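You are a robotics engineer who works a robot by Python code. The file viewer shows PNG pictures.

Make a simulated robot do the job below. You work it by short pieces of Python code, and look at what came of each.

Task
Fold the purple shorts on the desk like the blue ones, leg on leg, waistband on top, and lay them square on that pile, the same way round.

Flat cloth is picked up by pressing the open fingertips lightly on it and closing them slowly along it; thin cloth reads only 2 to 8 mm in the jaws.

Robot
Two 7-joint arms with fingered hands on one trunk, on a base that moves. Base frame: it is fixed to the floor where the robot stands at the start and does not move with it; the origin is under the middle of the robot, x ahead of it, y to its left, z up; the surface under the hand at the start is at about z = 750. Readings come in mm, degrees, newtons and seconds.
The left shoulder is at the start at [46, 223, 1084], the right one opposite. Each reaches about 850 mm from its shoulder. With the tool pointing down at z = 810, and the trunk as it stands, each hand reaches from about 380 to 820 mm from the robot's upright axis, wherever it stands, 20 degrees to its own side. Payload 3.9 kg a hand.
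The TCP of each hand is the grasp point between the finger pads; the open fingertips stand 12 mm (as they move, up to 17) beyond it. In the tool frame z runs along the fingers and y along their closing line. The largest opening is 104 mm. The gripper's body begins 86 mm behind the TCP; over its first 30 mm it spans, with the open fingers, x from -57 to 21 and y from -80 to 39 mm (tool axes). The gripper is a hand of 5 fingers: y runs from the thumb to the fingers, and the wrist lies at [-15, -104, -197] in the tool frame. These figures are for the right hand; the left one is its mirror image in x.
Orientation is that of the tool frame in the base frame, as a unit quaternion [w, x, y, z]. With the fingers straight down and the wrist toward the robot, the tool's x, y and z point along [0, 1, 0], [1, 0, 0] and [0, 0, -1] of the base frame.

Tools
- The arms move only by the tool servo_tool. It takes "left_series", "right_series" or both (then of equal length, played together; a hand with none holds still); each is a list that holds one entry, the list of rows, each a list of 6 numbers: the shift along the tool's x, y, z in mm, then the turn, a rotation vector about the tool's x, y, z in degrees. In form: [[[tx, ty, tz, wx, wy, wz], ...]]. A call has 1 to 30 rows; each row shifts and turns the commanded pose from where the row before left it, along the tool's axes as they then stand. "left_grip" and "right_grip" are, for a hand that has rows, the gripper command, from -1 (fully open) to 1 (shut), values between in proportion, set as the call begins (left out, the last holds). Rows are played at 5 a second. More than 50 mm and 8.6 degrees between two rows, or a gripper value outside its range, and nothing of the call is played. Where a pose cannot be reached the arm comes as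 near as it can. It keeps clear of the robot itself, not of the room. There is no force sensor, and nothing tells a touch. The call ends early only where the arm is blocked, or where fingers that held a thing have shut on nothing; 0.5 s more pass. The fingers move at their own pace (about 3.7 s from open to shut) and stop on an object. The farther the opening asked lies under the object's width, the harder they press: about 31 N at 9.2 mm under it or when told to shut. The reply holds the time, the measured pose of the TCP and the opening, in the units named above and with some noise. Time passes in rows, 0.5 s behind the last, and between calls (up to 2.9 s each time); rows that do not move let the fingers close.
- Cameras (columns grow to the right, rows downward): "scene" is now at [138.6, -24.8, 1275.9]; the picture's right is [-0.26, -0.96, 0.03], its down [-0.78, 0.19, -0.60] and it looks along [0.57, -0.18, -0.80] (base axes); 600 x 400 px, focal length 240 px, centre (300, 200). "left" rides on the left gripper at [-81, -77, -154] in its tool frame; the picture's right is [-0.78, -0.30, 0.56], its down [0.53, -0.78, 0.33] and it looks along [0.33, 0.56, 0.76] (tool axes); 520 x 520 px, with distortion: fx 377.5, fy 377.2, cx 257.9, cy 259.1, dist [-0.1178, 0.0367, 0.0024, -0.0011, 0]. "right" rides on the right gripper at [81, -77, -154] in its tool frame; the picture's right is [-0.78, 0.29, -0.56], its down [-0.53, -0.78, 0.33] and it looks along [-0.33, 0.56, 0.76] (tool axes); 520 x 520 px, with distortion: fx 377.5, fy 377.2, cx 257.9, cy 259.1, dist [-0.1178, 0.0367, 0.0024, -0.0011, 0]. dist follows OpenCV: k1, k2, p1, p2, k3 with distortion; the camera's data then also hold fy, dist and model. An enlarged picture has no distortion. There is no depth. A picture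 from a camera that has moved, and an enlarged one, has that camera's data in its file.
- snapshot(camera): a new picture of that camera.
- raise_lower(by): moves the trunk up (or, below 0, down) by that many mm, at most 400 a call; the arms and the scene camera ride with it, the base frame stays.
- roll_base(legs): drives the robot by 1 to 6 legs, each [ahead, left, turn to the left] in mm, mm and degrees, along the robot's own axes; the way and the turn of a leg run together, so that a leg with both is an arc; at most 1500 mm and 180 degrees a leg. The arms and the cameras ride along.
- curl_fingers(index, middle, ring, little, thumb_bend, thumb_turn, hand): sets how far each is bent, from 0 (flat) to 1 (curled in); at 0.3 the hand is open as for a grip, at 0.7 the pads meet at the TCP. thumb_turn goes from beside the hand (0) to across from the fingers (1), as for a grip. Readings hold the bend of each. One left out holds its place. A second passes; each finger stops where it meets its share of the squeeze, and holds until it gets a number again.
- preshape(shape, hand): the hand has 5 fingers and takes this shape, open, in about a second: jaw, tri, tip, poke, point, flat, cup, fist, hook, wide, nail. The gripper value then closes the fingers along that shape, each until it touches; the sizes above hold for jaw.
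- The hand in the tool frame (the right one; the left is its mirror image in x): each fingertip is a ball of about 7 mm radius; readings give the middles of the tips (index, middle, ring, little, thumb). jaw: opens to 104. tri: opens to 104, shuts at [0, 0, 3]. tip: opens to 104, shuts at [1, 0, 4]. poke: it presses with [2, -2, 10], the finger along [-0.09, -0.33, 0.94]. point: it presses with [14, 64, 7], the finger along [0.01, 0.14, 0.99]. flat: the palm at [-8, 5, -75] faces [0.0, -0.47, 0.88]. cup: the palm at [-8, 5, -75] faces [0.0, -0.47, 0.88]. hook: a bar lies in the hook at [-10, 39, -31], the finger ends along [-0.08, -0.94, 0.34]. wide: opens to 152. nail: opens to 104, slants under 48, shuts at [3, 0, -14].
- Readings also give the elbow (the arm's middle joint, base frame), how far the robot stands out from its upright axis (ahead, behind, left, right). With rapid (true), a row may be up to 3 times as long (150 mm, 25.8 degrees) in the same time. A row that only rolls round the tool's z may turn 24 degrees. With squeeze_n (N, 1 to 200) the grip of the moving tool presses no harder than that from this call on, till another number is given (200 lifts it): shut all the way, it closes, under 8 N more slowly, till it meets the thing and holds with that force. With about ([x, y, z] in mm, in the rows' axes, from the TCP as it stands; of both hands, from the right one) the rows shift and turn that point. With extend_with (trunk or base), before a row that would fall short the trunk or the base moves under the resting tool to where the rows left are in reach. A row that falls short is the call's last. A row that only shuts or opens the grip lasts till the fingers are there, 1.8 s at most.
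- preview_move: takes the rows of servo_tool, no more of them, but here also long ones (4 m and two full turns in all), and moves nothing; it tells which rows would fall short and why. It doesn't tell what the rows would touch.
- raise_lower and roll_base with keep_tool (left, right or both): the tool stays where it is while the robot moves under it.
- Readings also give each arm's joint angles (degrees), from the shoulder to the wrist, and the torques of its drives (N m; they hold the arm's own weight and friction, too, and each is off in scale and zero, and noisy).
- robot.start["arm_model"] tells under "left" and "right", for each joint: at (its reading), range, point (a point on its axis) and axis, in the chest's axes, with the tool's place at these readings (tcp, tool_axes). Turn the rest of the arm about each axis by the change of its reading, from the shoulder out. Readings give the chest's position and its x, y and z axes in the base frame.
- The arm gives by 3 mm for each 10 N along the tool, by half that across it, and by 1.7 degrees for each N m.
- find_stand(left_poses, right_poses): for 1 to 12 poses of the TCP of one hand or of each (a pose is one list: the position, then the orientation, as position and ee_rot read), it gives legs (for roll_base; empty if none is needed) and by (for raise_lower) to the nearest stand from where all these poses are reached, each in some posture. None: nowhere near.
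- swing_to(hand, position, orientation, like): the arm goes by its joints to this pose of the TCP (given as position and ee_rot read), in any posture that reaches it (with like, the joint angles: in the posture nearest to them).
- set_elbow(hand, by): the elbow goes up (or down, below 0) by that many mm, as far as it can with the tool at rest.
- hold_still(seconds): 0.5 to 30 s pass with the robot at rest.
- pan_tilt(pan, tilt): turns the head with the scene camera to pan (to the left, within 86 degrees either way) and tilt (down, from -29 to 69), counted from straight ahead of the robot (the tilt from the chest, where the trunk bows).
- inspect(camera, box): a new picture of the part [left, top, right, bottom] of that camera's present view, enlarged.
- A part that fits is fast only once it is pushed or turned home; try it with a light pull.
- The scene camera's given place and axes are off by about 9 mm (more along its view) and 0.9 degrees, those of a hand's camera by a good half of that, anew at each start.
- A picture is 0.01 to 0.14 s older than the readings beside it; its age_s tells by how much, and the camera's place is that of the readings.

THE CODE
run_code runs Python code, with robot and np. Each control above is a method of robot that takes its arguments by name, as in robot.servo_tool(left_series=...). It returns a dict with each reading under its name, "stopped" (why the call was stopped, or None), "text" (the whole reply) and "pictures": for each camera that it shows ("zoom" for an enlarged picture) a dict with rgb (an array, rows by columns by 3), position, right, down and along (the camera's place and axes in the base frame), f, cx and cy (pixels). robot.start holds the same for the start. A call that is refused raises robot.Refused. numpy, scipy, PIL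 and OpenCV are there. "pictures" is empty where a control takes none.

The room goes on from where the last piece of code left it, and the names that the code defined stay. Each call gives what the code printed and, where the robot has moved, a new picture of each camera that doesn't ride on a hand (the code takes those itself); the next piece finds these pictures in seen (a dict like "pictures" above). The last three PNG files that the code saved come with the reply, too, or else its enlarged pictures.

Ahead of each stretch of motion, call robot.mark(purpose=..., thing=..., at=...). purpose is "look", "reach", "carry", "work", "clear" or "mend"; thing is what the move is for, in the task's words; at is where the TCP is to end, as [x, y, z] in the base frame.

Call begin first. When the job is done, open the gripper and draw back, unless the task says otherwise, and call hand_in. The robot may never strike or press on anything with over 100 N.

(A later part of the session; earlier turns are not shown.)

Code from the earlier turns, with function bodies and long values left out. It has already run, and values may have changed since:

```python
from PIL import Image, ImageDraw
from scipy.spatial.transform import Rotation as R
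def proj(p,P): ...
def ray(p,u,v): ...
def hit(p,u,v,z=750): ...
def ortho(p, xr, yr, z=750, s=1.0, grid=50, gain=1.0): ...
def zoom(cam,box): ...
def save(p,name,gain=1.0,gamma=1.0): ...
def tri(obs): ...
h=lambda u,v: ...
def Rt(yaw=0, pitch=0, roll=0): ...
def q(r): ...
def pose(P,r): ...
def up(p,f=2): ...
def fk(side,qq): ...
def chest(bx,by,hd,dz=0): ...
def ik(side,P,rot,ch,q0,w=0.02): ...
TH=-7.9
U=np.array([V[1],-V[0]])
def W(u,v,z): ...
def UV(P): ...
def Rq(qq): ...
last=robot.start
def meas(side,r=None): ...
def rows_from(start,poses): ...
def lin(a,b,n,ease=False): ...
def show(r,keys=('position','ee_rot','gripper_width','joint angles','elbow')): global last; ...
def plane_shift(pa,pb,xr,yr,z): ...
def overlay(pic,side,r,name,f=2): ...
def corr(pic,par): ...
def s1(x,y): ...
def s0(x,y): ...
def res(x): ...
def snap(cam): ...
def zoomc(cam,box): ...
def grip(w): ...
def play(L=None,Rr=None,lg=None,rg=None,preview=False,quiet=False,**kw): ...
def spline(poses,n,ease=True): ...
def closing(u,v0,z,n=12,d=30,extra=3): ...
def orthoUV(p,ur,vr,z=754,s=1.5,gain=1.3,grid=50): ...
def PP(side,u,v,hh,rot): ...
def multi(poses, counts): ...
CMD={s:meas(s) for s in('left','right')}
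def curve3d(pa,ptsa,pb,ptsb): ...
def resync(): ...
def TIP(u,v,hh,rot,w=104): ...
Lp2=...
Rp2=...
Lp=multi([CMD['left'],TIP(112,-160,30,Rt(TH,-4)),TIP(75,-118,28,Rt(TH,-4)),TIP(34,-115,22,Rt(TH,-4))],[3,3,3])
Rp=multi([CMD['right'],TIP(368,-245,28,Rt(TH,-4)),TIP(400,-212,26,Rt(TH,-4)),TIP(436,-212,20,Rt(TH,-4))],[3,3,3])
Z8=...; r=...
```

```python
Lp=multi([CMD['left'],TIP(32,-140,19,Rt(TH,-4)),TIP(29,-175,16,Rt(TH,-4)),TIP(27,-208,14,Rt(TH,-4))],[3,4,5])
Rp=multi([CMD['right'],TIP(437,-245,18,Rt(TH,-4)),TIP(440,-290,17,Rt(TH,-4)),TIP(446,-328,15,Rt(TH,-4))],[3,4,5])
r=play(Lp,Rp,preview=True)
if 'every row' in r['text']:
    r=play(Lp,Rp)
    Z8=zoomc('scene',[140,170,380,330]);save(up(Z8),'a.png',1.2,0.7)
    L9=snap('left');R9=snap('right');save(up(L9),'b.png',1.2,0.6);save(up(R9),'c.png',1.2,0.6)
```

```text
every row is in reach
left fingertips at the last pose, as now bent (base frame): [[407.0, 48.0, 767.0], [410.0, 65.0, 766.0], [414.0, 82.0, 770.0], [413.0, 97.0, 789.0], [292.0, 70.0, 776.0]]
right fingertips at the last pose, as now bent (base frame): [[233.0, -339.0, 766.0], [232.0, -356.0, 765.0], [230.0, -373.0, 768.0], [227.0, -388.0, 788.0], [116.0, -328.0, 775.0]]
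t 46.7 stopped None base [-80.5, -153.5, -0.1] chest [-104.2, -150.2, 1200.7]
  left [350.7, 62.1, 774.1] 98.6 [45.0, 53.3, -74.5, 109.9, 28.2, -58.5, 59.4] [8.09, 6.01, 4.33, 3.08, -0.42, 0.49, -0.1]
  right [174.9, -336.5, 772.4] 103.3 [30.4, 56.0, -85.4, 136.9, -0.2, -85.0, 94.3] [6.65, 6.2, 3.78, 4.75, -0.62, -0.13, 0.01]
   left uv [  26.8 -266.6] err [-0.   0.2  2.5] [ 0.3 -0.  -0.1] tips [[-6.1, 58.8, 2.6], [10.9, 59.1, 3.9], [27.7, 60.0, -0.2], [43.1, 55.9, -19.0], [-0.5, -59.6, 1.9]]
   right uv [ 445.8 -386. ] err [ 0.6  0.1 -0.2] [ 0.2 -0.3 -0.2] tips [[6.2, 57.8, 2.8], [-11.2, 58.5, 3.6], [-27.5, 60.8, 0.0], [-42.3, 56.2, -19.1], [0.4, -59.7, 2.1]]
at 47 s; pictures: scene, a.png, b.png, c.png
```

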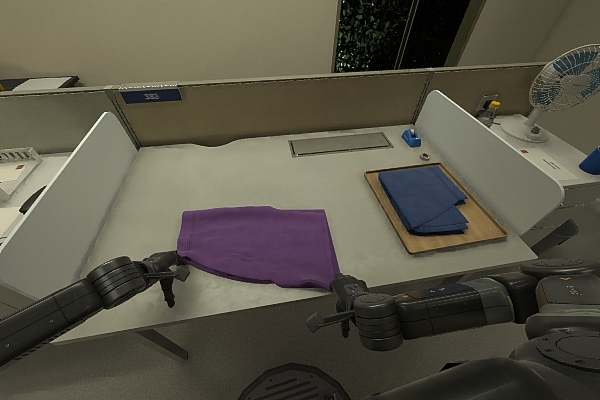

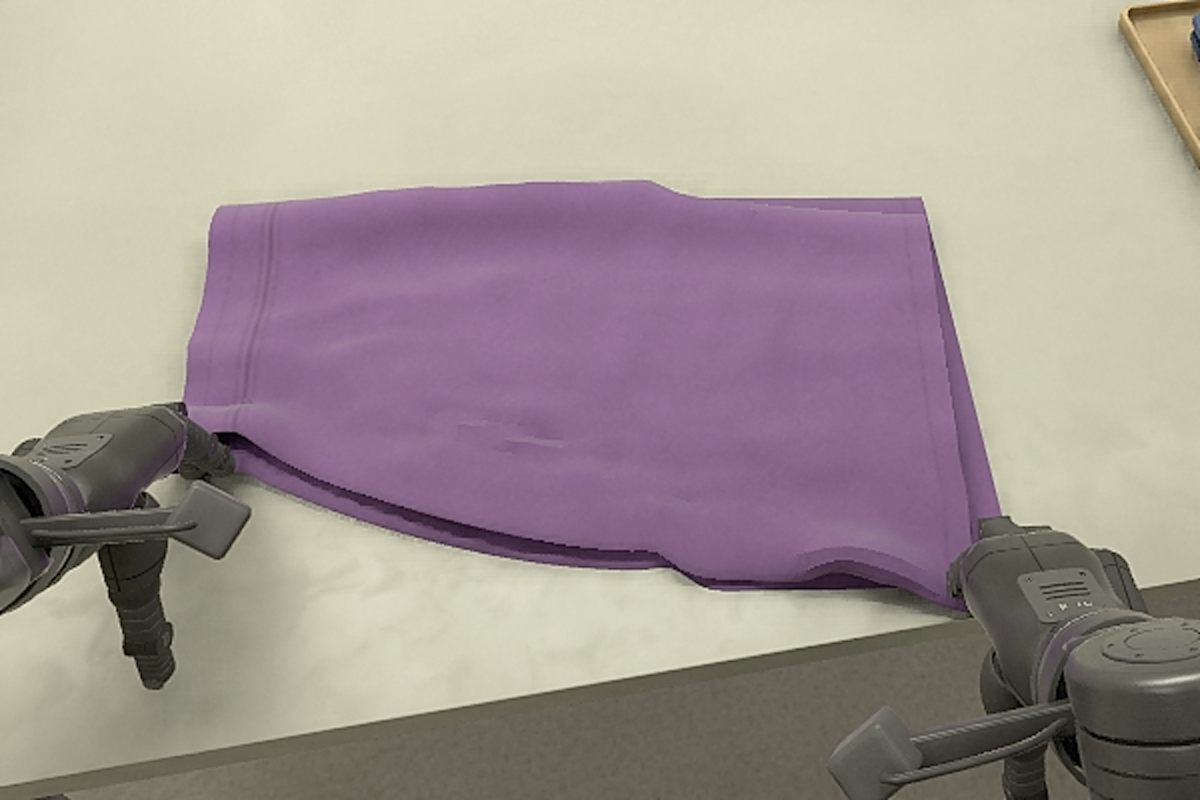

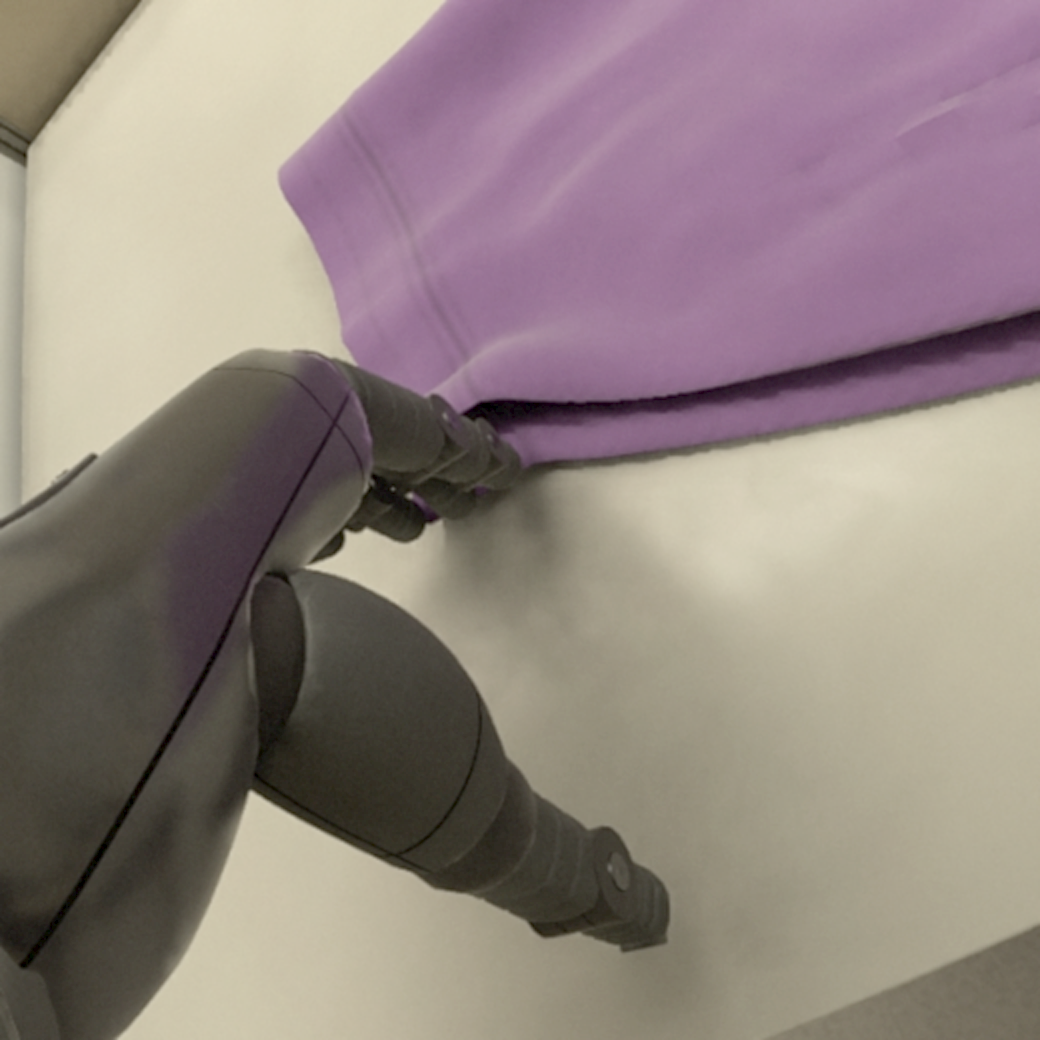

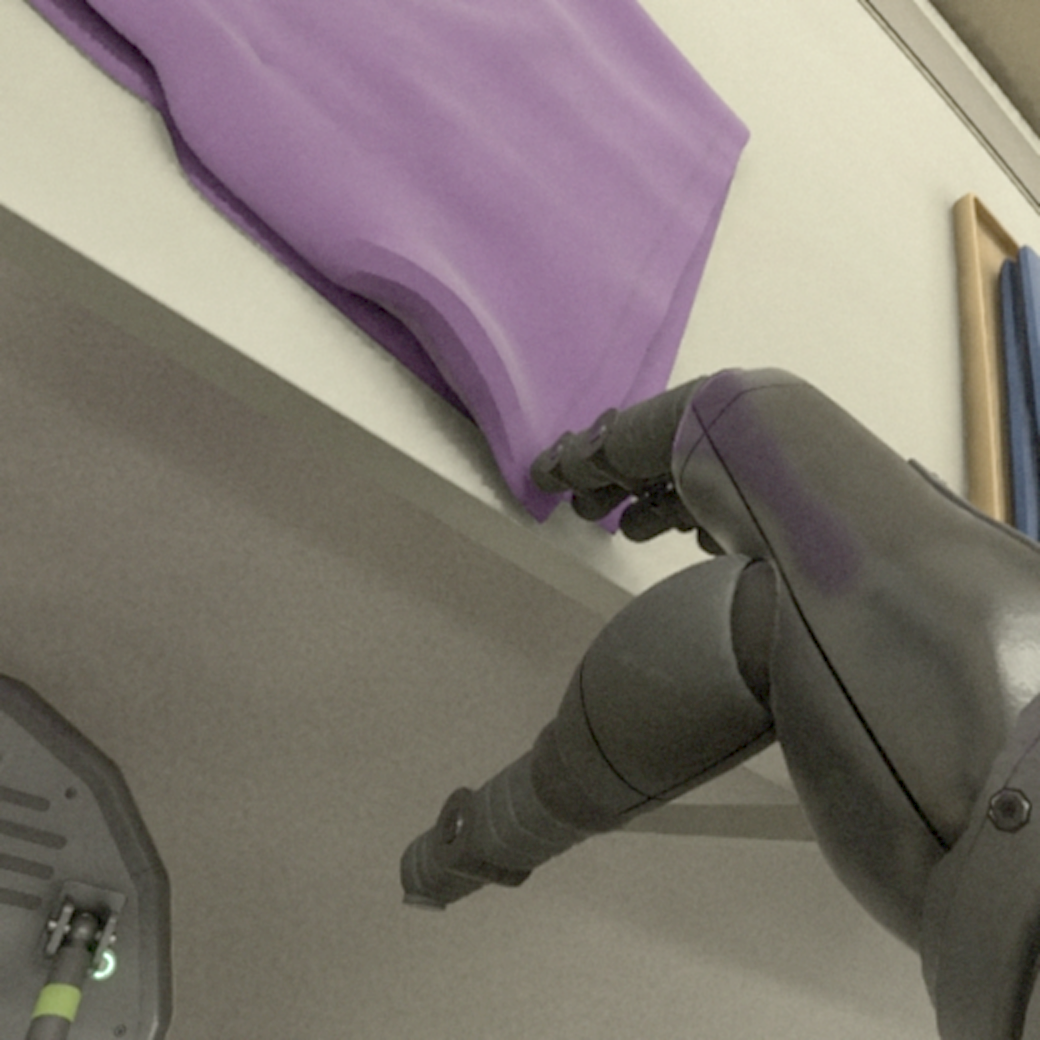

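```python
Rp=multi([CMD['right'],TIP(446,-328,9.5,Rt(TH,-4)),TIP(470,-327,9.5,Rt(TH,-4)),TIP(474,-327,30,Rt(TH,-4))],[2,6,2])
r=play(None,Rp)
Z8=zoomc('scene',[140,170,380,330]);save(up(Z8),'a.png',1.2,0.7)
R9=snap('right');save(up(R9),'c.png',1.2,0.6)
def chest2(bx,by,hd):
    Z=R.from_euler('z',hd,degrees=True).as_matrix()
    return np.array([bx,by,0])+Z@np.array([-23,0.5,1200]),Z@R.from_euler('y',1.4,degrees=True).as_matrix()
def ikm(side,P,rot,ch,seeds):
    out=[]
    for s in seeds:
        x,e,ea,el=ik(side,P,rot,ch,np.array(s,float),w=0.05);out.append((x,e,ea,el))
    return out
ql=last['left_joint angles'];qr=last['right_joint angles']
for st in [(100,-150,0),(120,-150,0)]:
    print(st)
    for side,P,rot,s in [('left',W(15,-38,765),Rt(TH-90),ql),('right',W(15,-170,765),Rt(TH+90),qr),('left',W(265,-38,980),Rt(TH-90,-10),ql),('right',W(265,-170,980),Rt(TH+90,20),qr)]:
        x,e,ea,el=ik(side,P,rot,chest2(*st),np.array(s));print(' ',side,P.round(),x.round(),round(e,1),round(ea,1),el.round())
for st in [(100,-350,0),(100,-400,0),(100,-400,-15)]:
    print(st)
    for side,P,rot,s in [('left',W(265,-38,980),Rt(TH-90,-10),ql),('right',W(265,-170,980),Rt(TH+90,20),qr),('left',W(490,-38,790),Rt(TH-90,-25),ql),('right',W(490,-170,790),Rt(TH+90,40),qr),('left',W(290,-55,780),Rt(TH-90,0),ql),('right',W(290,-230,780),Rt(TH+90,0),qr)]:
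        x,e,ea,el=ik(side,P,rot,chest2(*st),np.array(s));print(' ',side,P.round(),x.round(),round(e,1),round(ea,1),el.round())
```

```text
t 49.3 stopped None base [-80.5, -153.5, -0.1] chest [-103.9, -150.4, 1199.8]
  left [351.0, 61.8, 774.7] 98.6 [45.1, 53.4, -74.5, 110.1, 28.3, -58.7, 59.4] [7.38, 7.32, 4.08, 3.57, -0.55, 0.54, 0.01]
  right [172.1, -364.8, 787.7] 101.9 [32.2, 63.3, -85.7, 140.3, 1.6, -81.2, 94.6] [6.28, 7.19, 3.9, 4.3, -0.57, -0.17, -0.02]
   left uv [  27.1 -266.3] err [ 0.3 -0.1  3.1] [ 0.3 -0.  -0.1] tips [[-6.1, 58.8, 2.6], [10.9, 59.1, 3.9], [27.7, 60.0, -0.2], [43.1, 55.9, -19.0], [-0.5, -59.6, 1.9]]
   right uv [ 474.2 -384.9] err [ 0.7 -0.3  0.1] [ 0.2 -0.3 -0.2] tips [[5.8, 59.3, 2.9], [-11.2, 58.5, 3.6], [-27.5, 60.8, 0.0], [-42.3, 56.2, -19.1], [0.4, -59.7, 2.1]]
(100, -150, 0)
  left [579.  42. 765.] [ 46.  33. -51.  66.  89. -77. -83.] 0.1 0.0 [ 324.  240. 1007.]
  right [448.  61. 765.] [ 53.  -3. -86.  75.  54. -49.  -5.] 0.0 0.0 [ 371. -336.  996.]
  left [ 544. -205.  980.] [ 71.   9. -62.  82.  81. -87. -32.] 0.0 0.0 [ 425.  110. 1097.]
  right [ 414. -187.  980.] [ 46.  51. -53. 131.  84. -51. -18.] 0.0 0.0 [ 277. -616. 1052.]
(120, -150, 0)
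  left [579.  42. 765.] [ 44.  37. -53.  72.  91. -74. -80.] 0.0 0.0 [ 331.  257. 1008.]
  right [448.  61. 765.] [ 53.  -2. -89.  79.  52. -48.   0.] 0.0 0.0 [ 393. -341.  999.]
  left [ 544. -205.  980.] [ 71.  11. -63.  87.  81. -87. -28.] 0.0 0.0 [ 443.  119. 1095.]
  right [ 414. -187.  980.] [ 48.  54. -57. 135.  82. -48. -15.] 0.0 0.0 [ 292. -627. 1066.]
(100, -350, 0)
  left [ 544. -205.  980.] [ 66.  37. -54.  96.  91. -92. -46.] 0.0 0.0 [ 364.   61. 1093.]
  right [ 414. -187.  980.] [ 72.  18. -84. 116.  56. -43.  20.] 0.0 0.0 [ 415. -654. 1094.]
  left [ 514. -428.  790.] [ 60.  -0. -80.  69.  64. -78. -31.] 0.0 0.0 [ 398. -147. 1034.]
  right [ 383. -410.  790.] [ 32.  56. -80. 105. -16.  27.  52.] 0.0 0.0 [ 220. -831. 1028.]
  left [ 524. -228.  780.] [ 44.  36. -57.  85.  86. -70. -66.] 0.0 0.0 [ 310.   52. 1003.]
  right [ 351. -204.  780.] [  59.   10. -101.  105.   40.  -49.   24.] 0.0 0.0 [ 389. -607. 1022.]
(100, -400, 0)
  left [ 544. -205.  980.] [ 64.  43. -51.  95.  93. -94. -51.] 0.0 0.0 [ 343.   37. 1095.]
  right [ 414. -187.  980.] [ 72.   9. -84. 108.  54. -44.  22.] 0.0 0.0 [ 424. -653. 1091.]
  left [ 514. -428.  790.] [ 61.   8. -80.  78.  66. -77. -31.] 0.0 0.0 [ 398. -147. 1035.]
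  right [ 383. -410.  790.] [ 34.  49. -83. 106. -20.  20.  56.] 0.0 0.0 [ 240. -856. 1007.]
  left [ 524. -228.  780.] [ 42.  41. -53.  85.  90. -72. -72.] 0.0 0.0 [ 293.   25. 1009.]
  right [ 351. -204.  780.] [ 56.   1. -98.  96.  41. -51.  22.] 0.0 0.0 [ 382. -609. 1009.]
(100, -400, -15)
  left [ 544. -205.  980.] [ 54.  69. -46. 109. 101. -84. -47.] 0.0 0.0 [ 361.   73. 1130.]
  right [ 414. -187.  980.] [ 61.  -6. -77.  98.  62. -52.  -1.] 0.0 0.0 [ 345. -637. 1043.]
  left [ 514. -428.  790.] [ 60.  27. -80.  93.  66. -75. -19.] 0.0 0.0 [ 456. -127. 1044.]
  right [ 383. -410.  790.] [ 48.  35. -96.  96. -22.  26.  62.] 0.0 0.0 [ 209. -837. 1007.]
  left [ 524. -228.  780.] [ 28.  62. -48.  98.  97. -58. -68.] 0.0 0.0 [ 330.   63. 1055.]
  right [ 351. -204.  780.] [ 51. -10. -96.  88.  48. -53.   4.] 0.0 0.0 [ 310. -609.  990.]
at 49 s; pictures: scene, a.png, c.png
```

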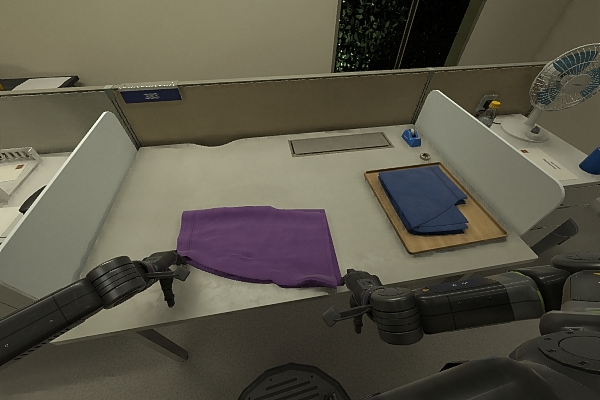

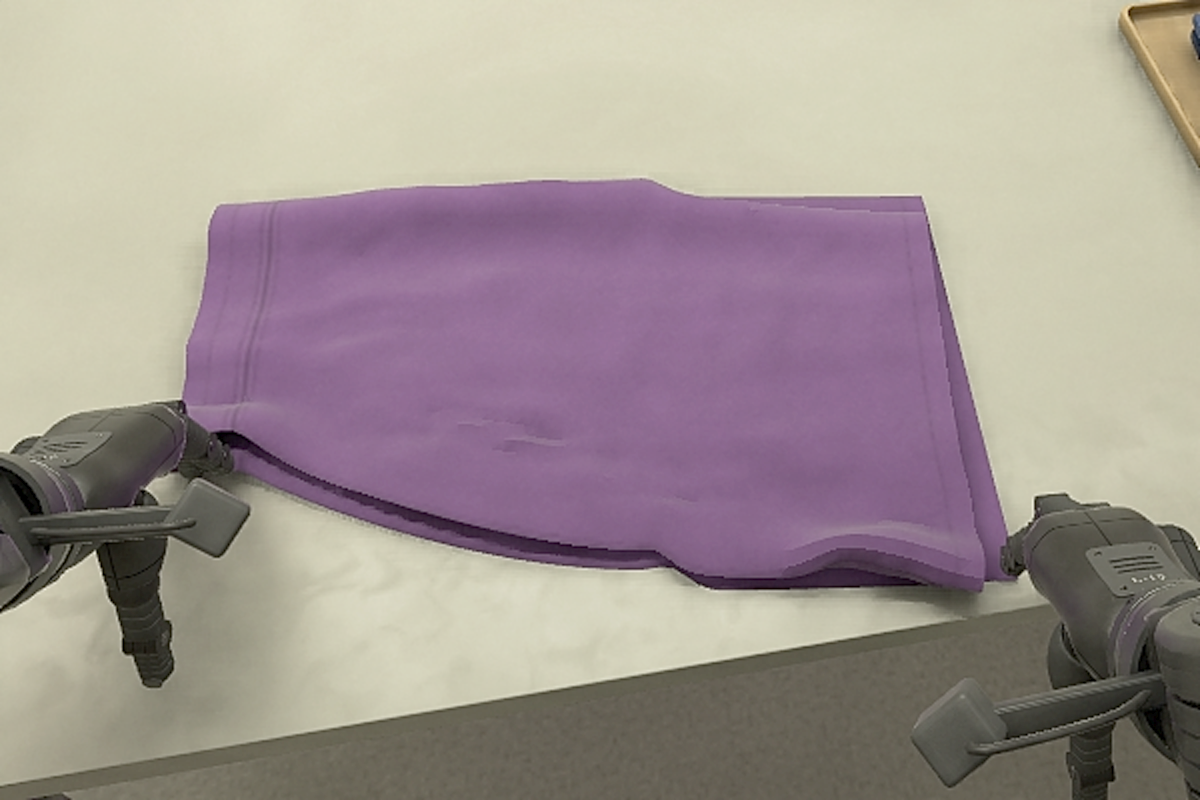

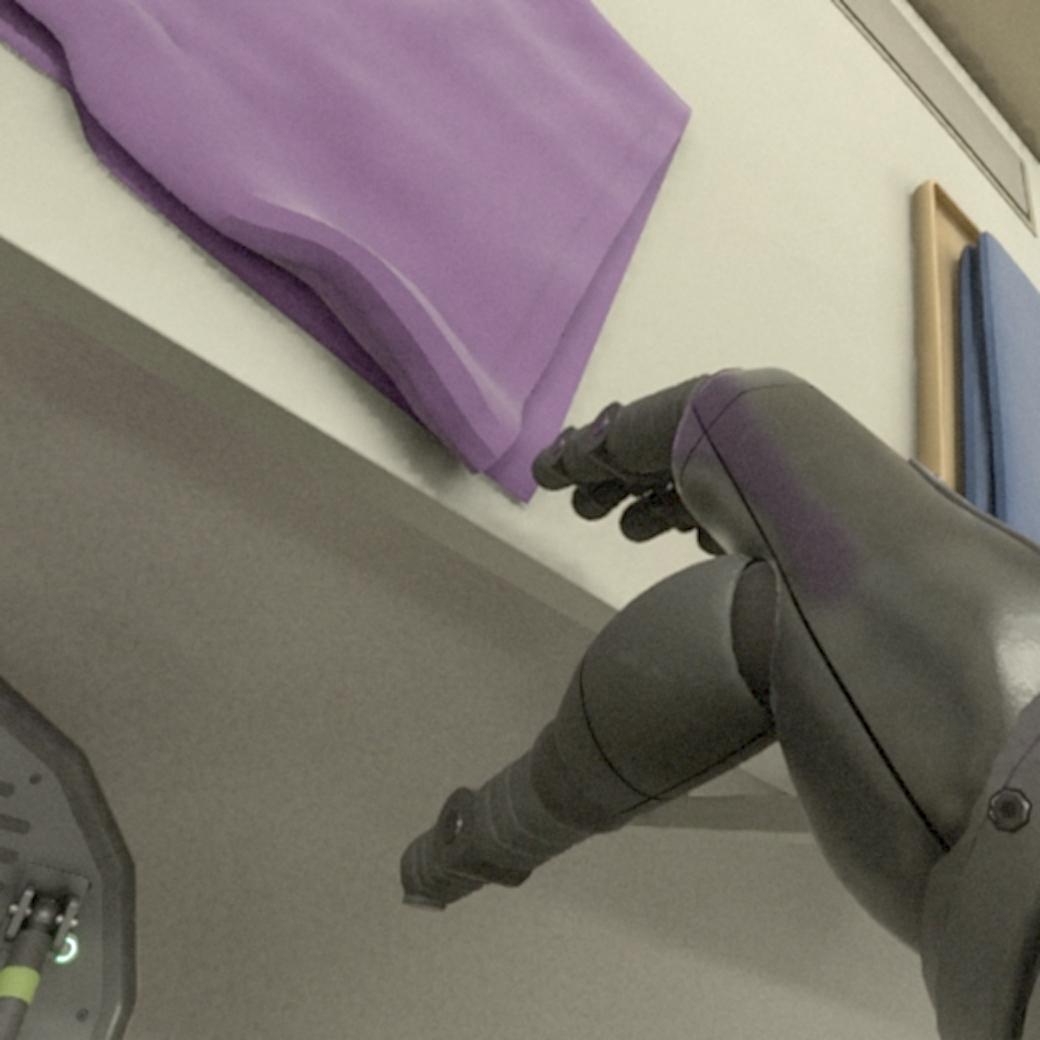

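```python
robot.mark(purpose='reach',thing='waistband of the purple shorts',at=list(W(20,-168,765)))
sh=np.array([175,0,0])
RL=Rt(TH-90,3);RR=Rt(TH+90,-3)
Lp=multi([CMD['left'],(CMD['left'][0]+[0,5,45],Rt(TH-12,-2)),(W(12,-45,835)-sh,RL)],[3,12])
Rp=multi([CMD['right'],(CMD['right'][0]+[25,35,45],Rt(TH+12,-4)),(W(24,-168,835)-sh,RR)],[3,12])
print(np.abs(rows_from(CMD['right'],Rp)).max(0))
r=play(Lp,Rp,preview=True)
```

```text
[20.54546308 46.20020824 20.00712864  0.0700472   0.39681988  6.48794765]
every row is in reach
left fingertips at the last pose, as now bent (base frame): [[384.0, -11.0, 837.0], [400.0, -14.0, 836.0], [417.0, -17.0, 840.0], [433.0, -14.0, 859.0], [405.0, 105.0, 833.0]]
right fingertips at the last pose, as now bent (base frame): [[278.0, 110.0, 829.0], [295.0, 107.0, 828.0], [312.0, 106.0, 832.0], [327.0, 102.0, 852.0], [267.0, -9.0, 837.0]]
at 49 s; pictures: scene
```

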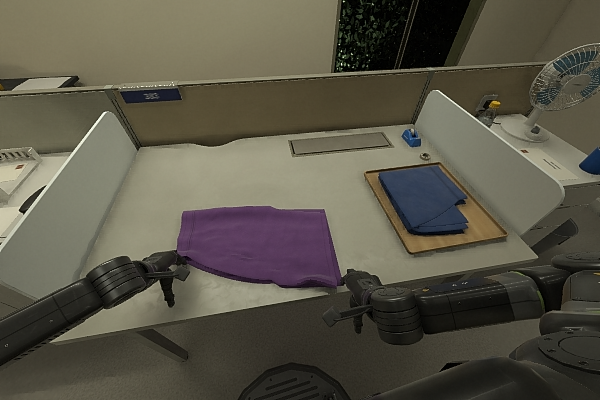

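```python
r=play(Lp,Rp,lg=grip(50),rg=grip(50));print(r['left_elbow'],r['right_elbow'])
S=snap('scene');save(up(S),'a.png',1.2,0.7)
for uv in [(52,342),(137,149),(537,256)]: print(hit(S,*uv,750).round())
```

```text
t 53.4 stopped None base [-80.5, -153.5, -0.1] chest [-102.1, -148.2, 1200.3]
  left [397.4, 47.0, 836.3] 49.6 [63.6, 44.1, -75.5, 74.5, 112.4, -68.3, -79.6] [10.42, 4.26, 5.52, 2.27, 0.72, 0.15, -0.02]
  right [276.4, 51.4, 835.6] 49.8 [66.4, -1.6, -90.5, 82.9, 62.9, -53.1, 4.0] [14.54, -3.79, 6.8, 2.49, -0.07, 0.63, 0.02]
   left uv [  35.3 -218.3] err [0.1 0.7 1.3] [-0.1  0.3  0.2] tips [[-6.3, 32.2, 4.2], [11.1, 32.2, 4.1], [26.9, 32.9, 0.4], [42.9, 35.8, -12.4], [-0.8, -32.7, 3.1]]
   right uv [  47.6 -338.8] err [2.6 0.1 0.6] [ 0.1  0.  -0.2] tips [[6.2, 31.9, 4.1], [-11.2, 32.3, 3.7], [-28.6, 33.3, 0.1], [-43.8, 35.1, -12.4], [0.0, -32.0, 3.1]]
[159.0, 286.0, 1089.0] [232.0, -345.0, 1062.0]
[285. 340. 750.]
[1059.  285.  750.]
[ 173. -990.  750.]
at 53 s; pictures: scene, a.png
```

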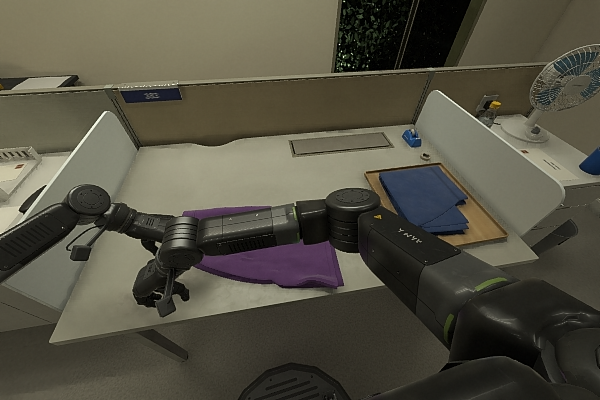

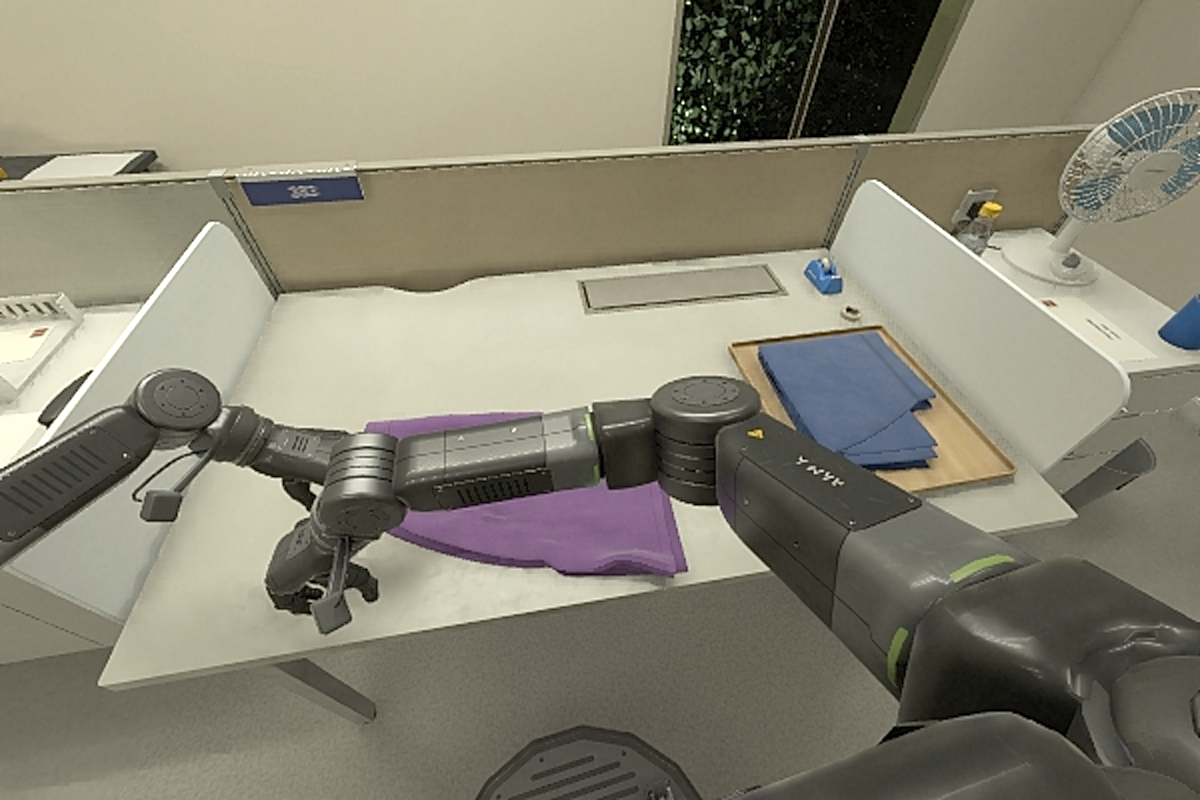

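```python
def onplane(pic,uv,a,b):
    n=np.cross(b-a,[0,0,1]);d=ray(pic,*uv);o=pic['position'];return o+d*((a-o)@n)/(d@n)
a,b=hit(S,*h(124,620),750),hit(S,*h(275,297),750);print(a.round(),b.round(),[onplane(S,h(*x),a,b).round() for x in[(213,222),(100,365),(30,455),(0,565)]])
a,b=hit(S,*h(1043,473),750),hit(S,*h(828,252),750);print(a.round(),b.round(),[onplane(S,h(*x),a,b).round() for x in[(875,181),(1000,272),(1120,365),(1127,405)]])
print(last['stands out'])
```

```text
[362. 346. 750.] [1065.  285.  750.] [array([1009.,  290.,  956.]), array([612., 324., 963.]), array([466., 337., 964.]), array([359., 346., 923.])]
[  244. -1006.   750.] [  940. -1054.   750.] [array([  884., -1050.,   956.]), array([  515., -1024.,   958.]), array([  287., -1009.,   953.]), array([  244., -1006.,   917.])]
[560.0, 360.0, 510.0, 280.0]
at 53 s; pictures: none, as the robot has not moved
```

```python
r=show(robot.roll_base(legs=[[175,0,0]]));resync()
for s in('left','right'): print(s,UV(CMD[s][0]).round(1))
L9=snap('left');R9=snap('right');overlay(L9,'left',last,'a.png');overlay(R9,'right',last,'b.png')
im=np.hstack([np.asarray(orthoUV(x,(-80,220),(-300,60),z=760,s=2)) for x in(L9,R9)]);Image.fromarray(im).save('c.png')
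```

```text
t 55.6 stopped None base [92.4, -149.4, -0.1] chest [73.3, -148.5, 1200.4]
  left [572.6, 47.8, 836.9] [0.027, 0.997, -0.065, -0.003] 49.6 [64.0, 44.3, -76.1, 74.6, 112.8, -68.0, -79.7] [334.0, 287.0, 1091.0]
  right [451.0, 52.4, 835.3] [-0.002, 0.07, 0.997, -0.025] 49.8 [66.3, -1.6, -90.5, 82.8, 62.8, -53.1, 4.1] [408.0, -344.0, 1062.0]
left [ 10.5 -44.9]
right [  22.6 -166. ]
at 56 s; pictures: scene, a.png, b.png, c.png
```

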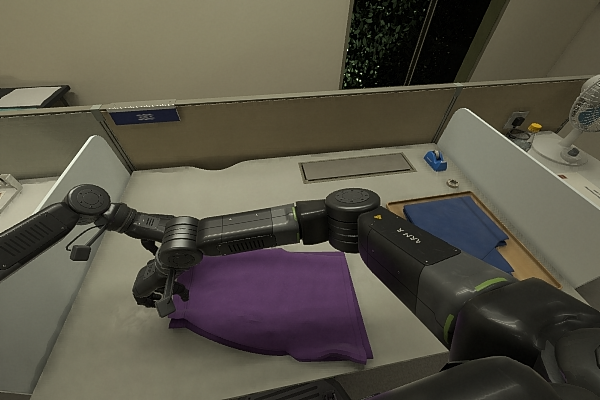

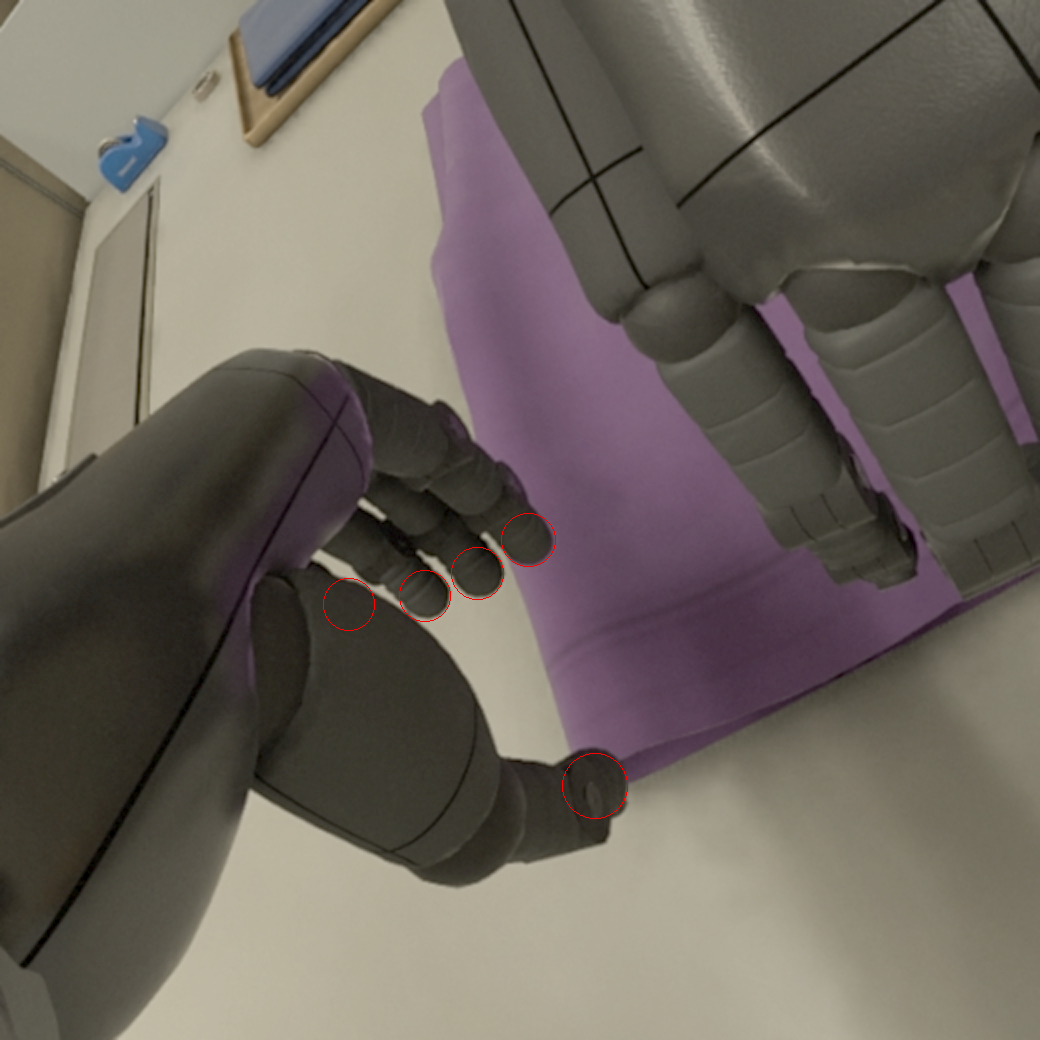

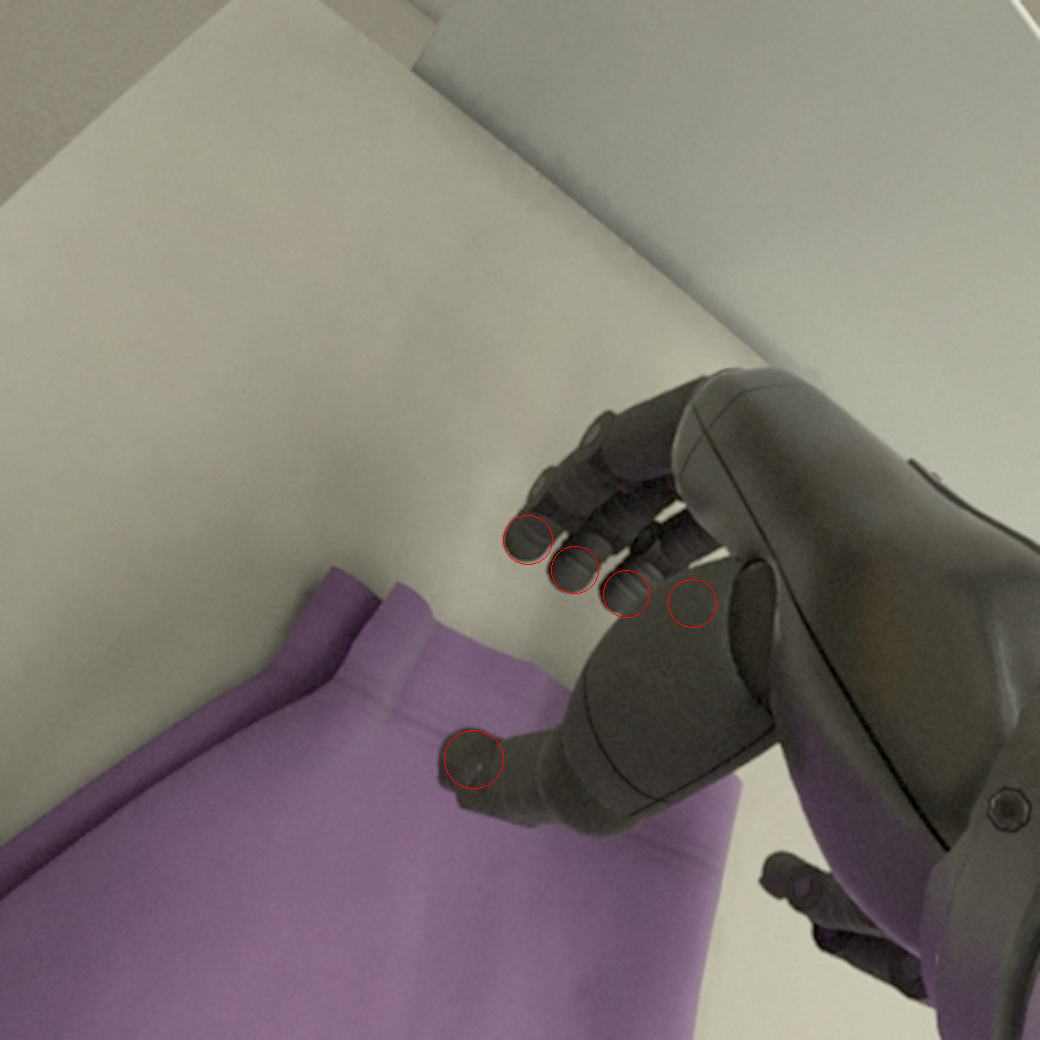

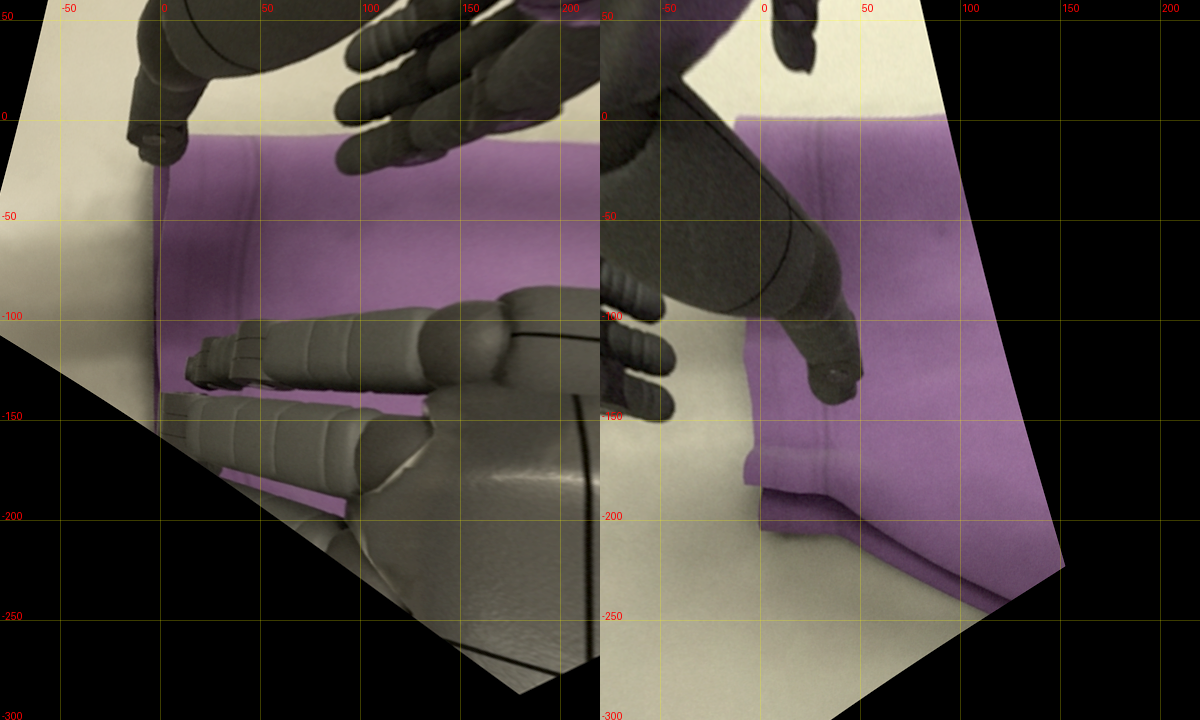

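```python
Lp=spline([CMD['left'],(W(17,-48,785),RL),(W(18,-48,760),RL)],8)
Rp=spline([CMD['right'],(W(19,-168,787),RR),(W(19,-168,761.5),RR)],8)
r=play(Lp,Rp,preview=True)
if 'every row' in r['text']:
    r=play(Lp,Rp);print(r['left_elbow'])
    L9=snap('left');R9=snap('right');overlay(L9,'left',last,'a.png');overlay(R9,'right',last,'b.png')
    print([ (UV(meas(s)[0]+meas(s)[1].apply(t)).round(),round((meas(s)[0]+meas(s)[1].apply(t))[2]-750,1)) for s in('left','right') for t in last[s+'_fingertips']])
```

```text
every row is in reach
left fingertips at the last pose, as now bent (base frame): [[558.0, 9.0, 760.0], [575.0, 6.0, 760.0], [591.0, 3.0, 764.0], [606.0, 0.0, 776.0], [573.0, 72.0, 758.0]]
right fingertips at the last pose, as now bent (base frame): [[448.0, 88.0, 756.0], [465.0, 86.0, 756.0], [482.0, 84.0, 760.0], [497.0, 85.0, 772.0], [445.0, 23.0, 761.0]]
t 57.8 stopped None base [92.4, -149.3, 0.0] chest [72.0, -148.9, 1200.5]
  left [568.7, 40.0, 764.2] 49.0 [57.0, 38.9, -75.3, 65.9, 111.4, -64.5, -87.6] [8.32, 4.46, 2.39, 2.04, 0.0, 0.29, 0.0]
  right [449.4, 57.5, 763.8] 50.1 [59.3, -4.1, -93.5, 73.2, 60.2, -46.1, -1.4] [12.68, -4.62, 4.6, 2.08, -0.02, 0.19, -0.01]
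   left uv [ 18.7 -47.7] err [ 0.2 -0.8  4.2] [-0.5 -0.2 -0.1] tips [[-6.0, 31.2, 4.7], [11.3, 31.1, 4.1], [26.9, 32.9, 0.4], [42.9, 35.8, -12.4], [-0.8, -32.7, 3.1]]
   right uv [  17.8 -168.3] err [-0.1  1.2  2.3] [ 0.2  0.  -0.1] tips [[6.2, 31.9, 4.1], [-11.2, 32.3, 3.7], [-28.6, 33.3, 0.1], [-43.8, 35.1, -12.4], [0.4, -34.6, 3.2]]
[334.0, 264.0, 1054.0]
[(array([ 50., -54.]), np.float64(11.3)), (array([ 50., -36.]), np.float64(12.0)), (array([ 52., -21.]), np.float64(15.9)), (array([54., -5.]), np.float64(28.9)), (array([-14., -48.]), np.float64(9.1)), (array([ -14., -174.]), np.float64(8.2)), (array([ -14., -157.]), np.float64(8.5)), (array([ -15., -140.]), np.float64(12.1)), (array([ -18., -124.]), np.float64(24.5)), (array([  53., -169.]), np.float64(12.3))]
at 58 s; pictures: scene, a.png, b.png
```

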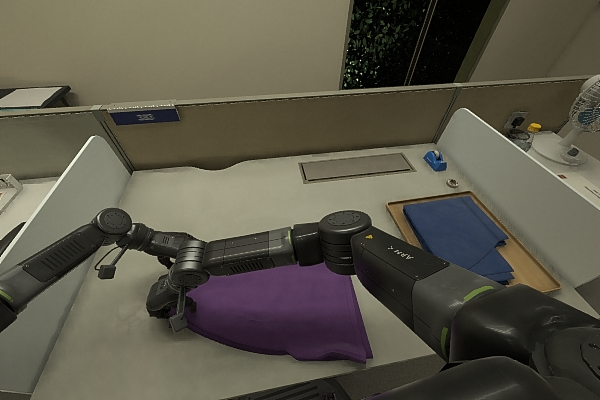

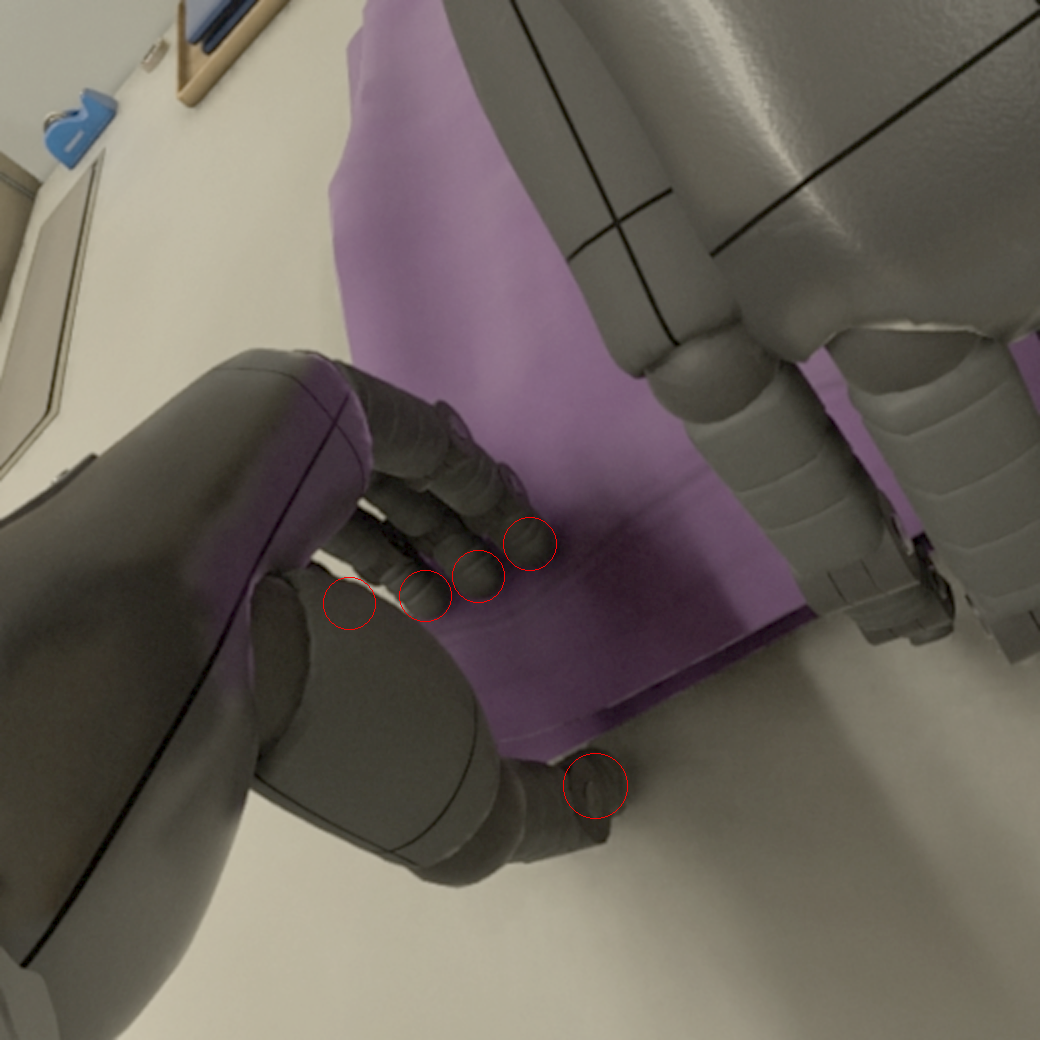

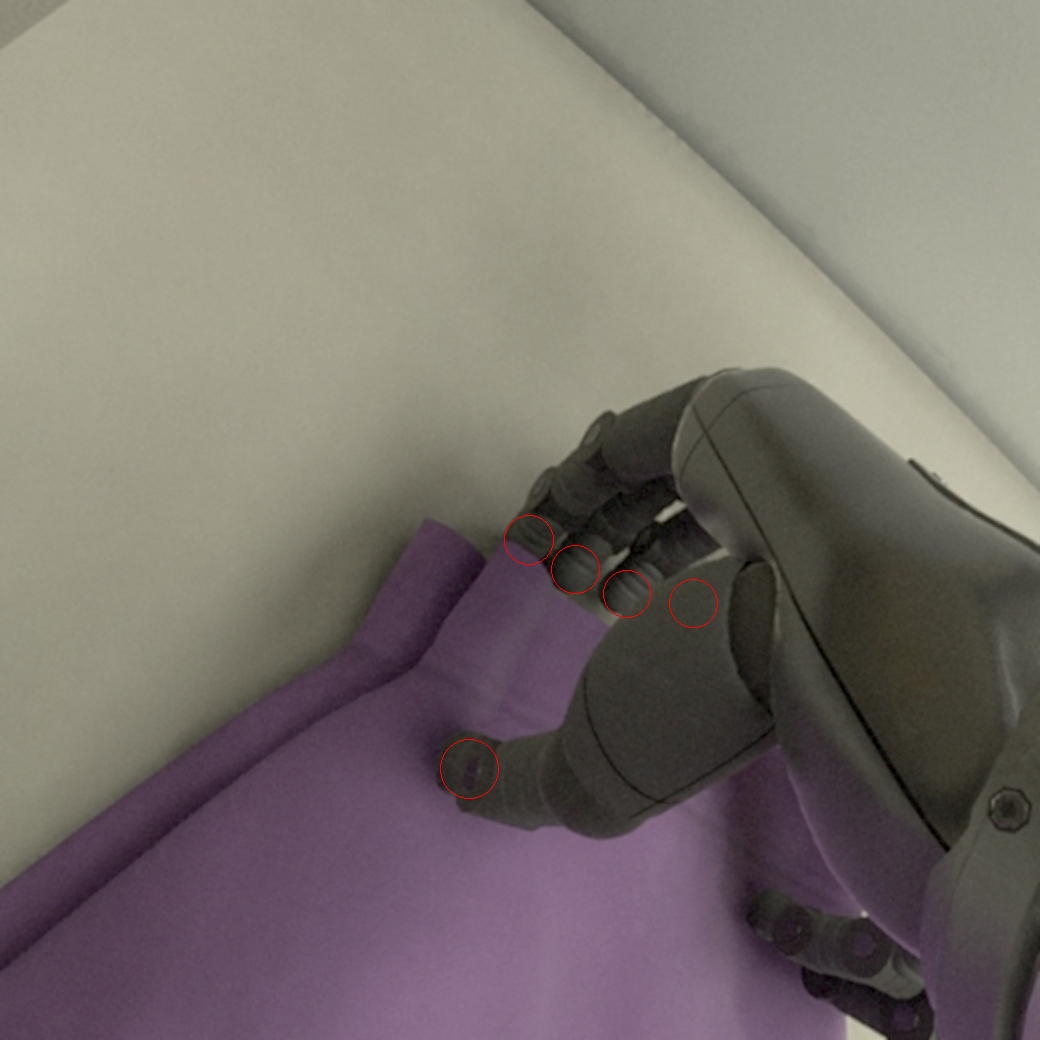

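```python
def closing2(c,d,dz,n=9,extra=3):
    return [(c[0]+np.r_[U*d*min(i/n,1),dz*min(i/3,1)],c[1]) for i in range(1,n+extra+1)]
r=play(closing2(CMD['left'],22,-0.5),closing2(CMD['right'],22,-1),lg=1,rg=1)
L9=snap('left');R9=snap('right');overlay(L9,'left',last,'a.png');overlay(R9,'right',last,'b.png')
save(up(zoomc('scene',[130,255,250,335])),'c.png',1.4,0.6)
```

```text
t 60.7 stopped None base [92.4, -149.3, 0.0] chest [71.1, -149.1, 1200.5]
  left [564.9, 18.6, 766.5] 3.1 [58.1, 38.0, -77.7, 68.2, 111.2, -62.2, -84.6] [8.44, 3.27, 2.42, 0.58, -0.57, 1.1, -0.19]
  right [447.9, 37.4, 765.5] 0.0 [57.3, -0.2, -90.7, 77.9, 57.5, -48.3, -2.0] [9.64, -2.3, 2.24, 2.29, 0.46, -0.51, 0.09]
   left uv [ 40.5 -48.5] err [-0.6 -0.4  7. ] [-0.3 -0.2 -0.2] tips [[-5.6, 7.0, 3.0], [10.4, 5.0, 2.8], [28.7, 3.6, 1.5], [43.3, 4.2, -12.4], [-0.2, -7.4, 1.3]]
   right uv [  37.9 -167. ] err [1.4 2.9 5. ] [ 0.3 -0.5 -0. ] tips [[8.2, 3.9, 4.4], [-10.3, 3.5, 5.5], [-27.2, 0.6, 0.1], [-41.4, 1.7, -12.2], [-0.3, -11.8, 3.3]]
at 61 s; pictures: scene, a.png, b.png, c.png
```

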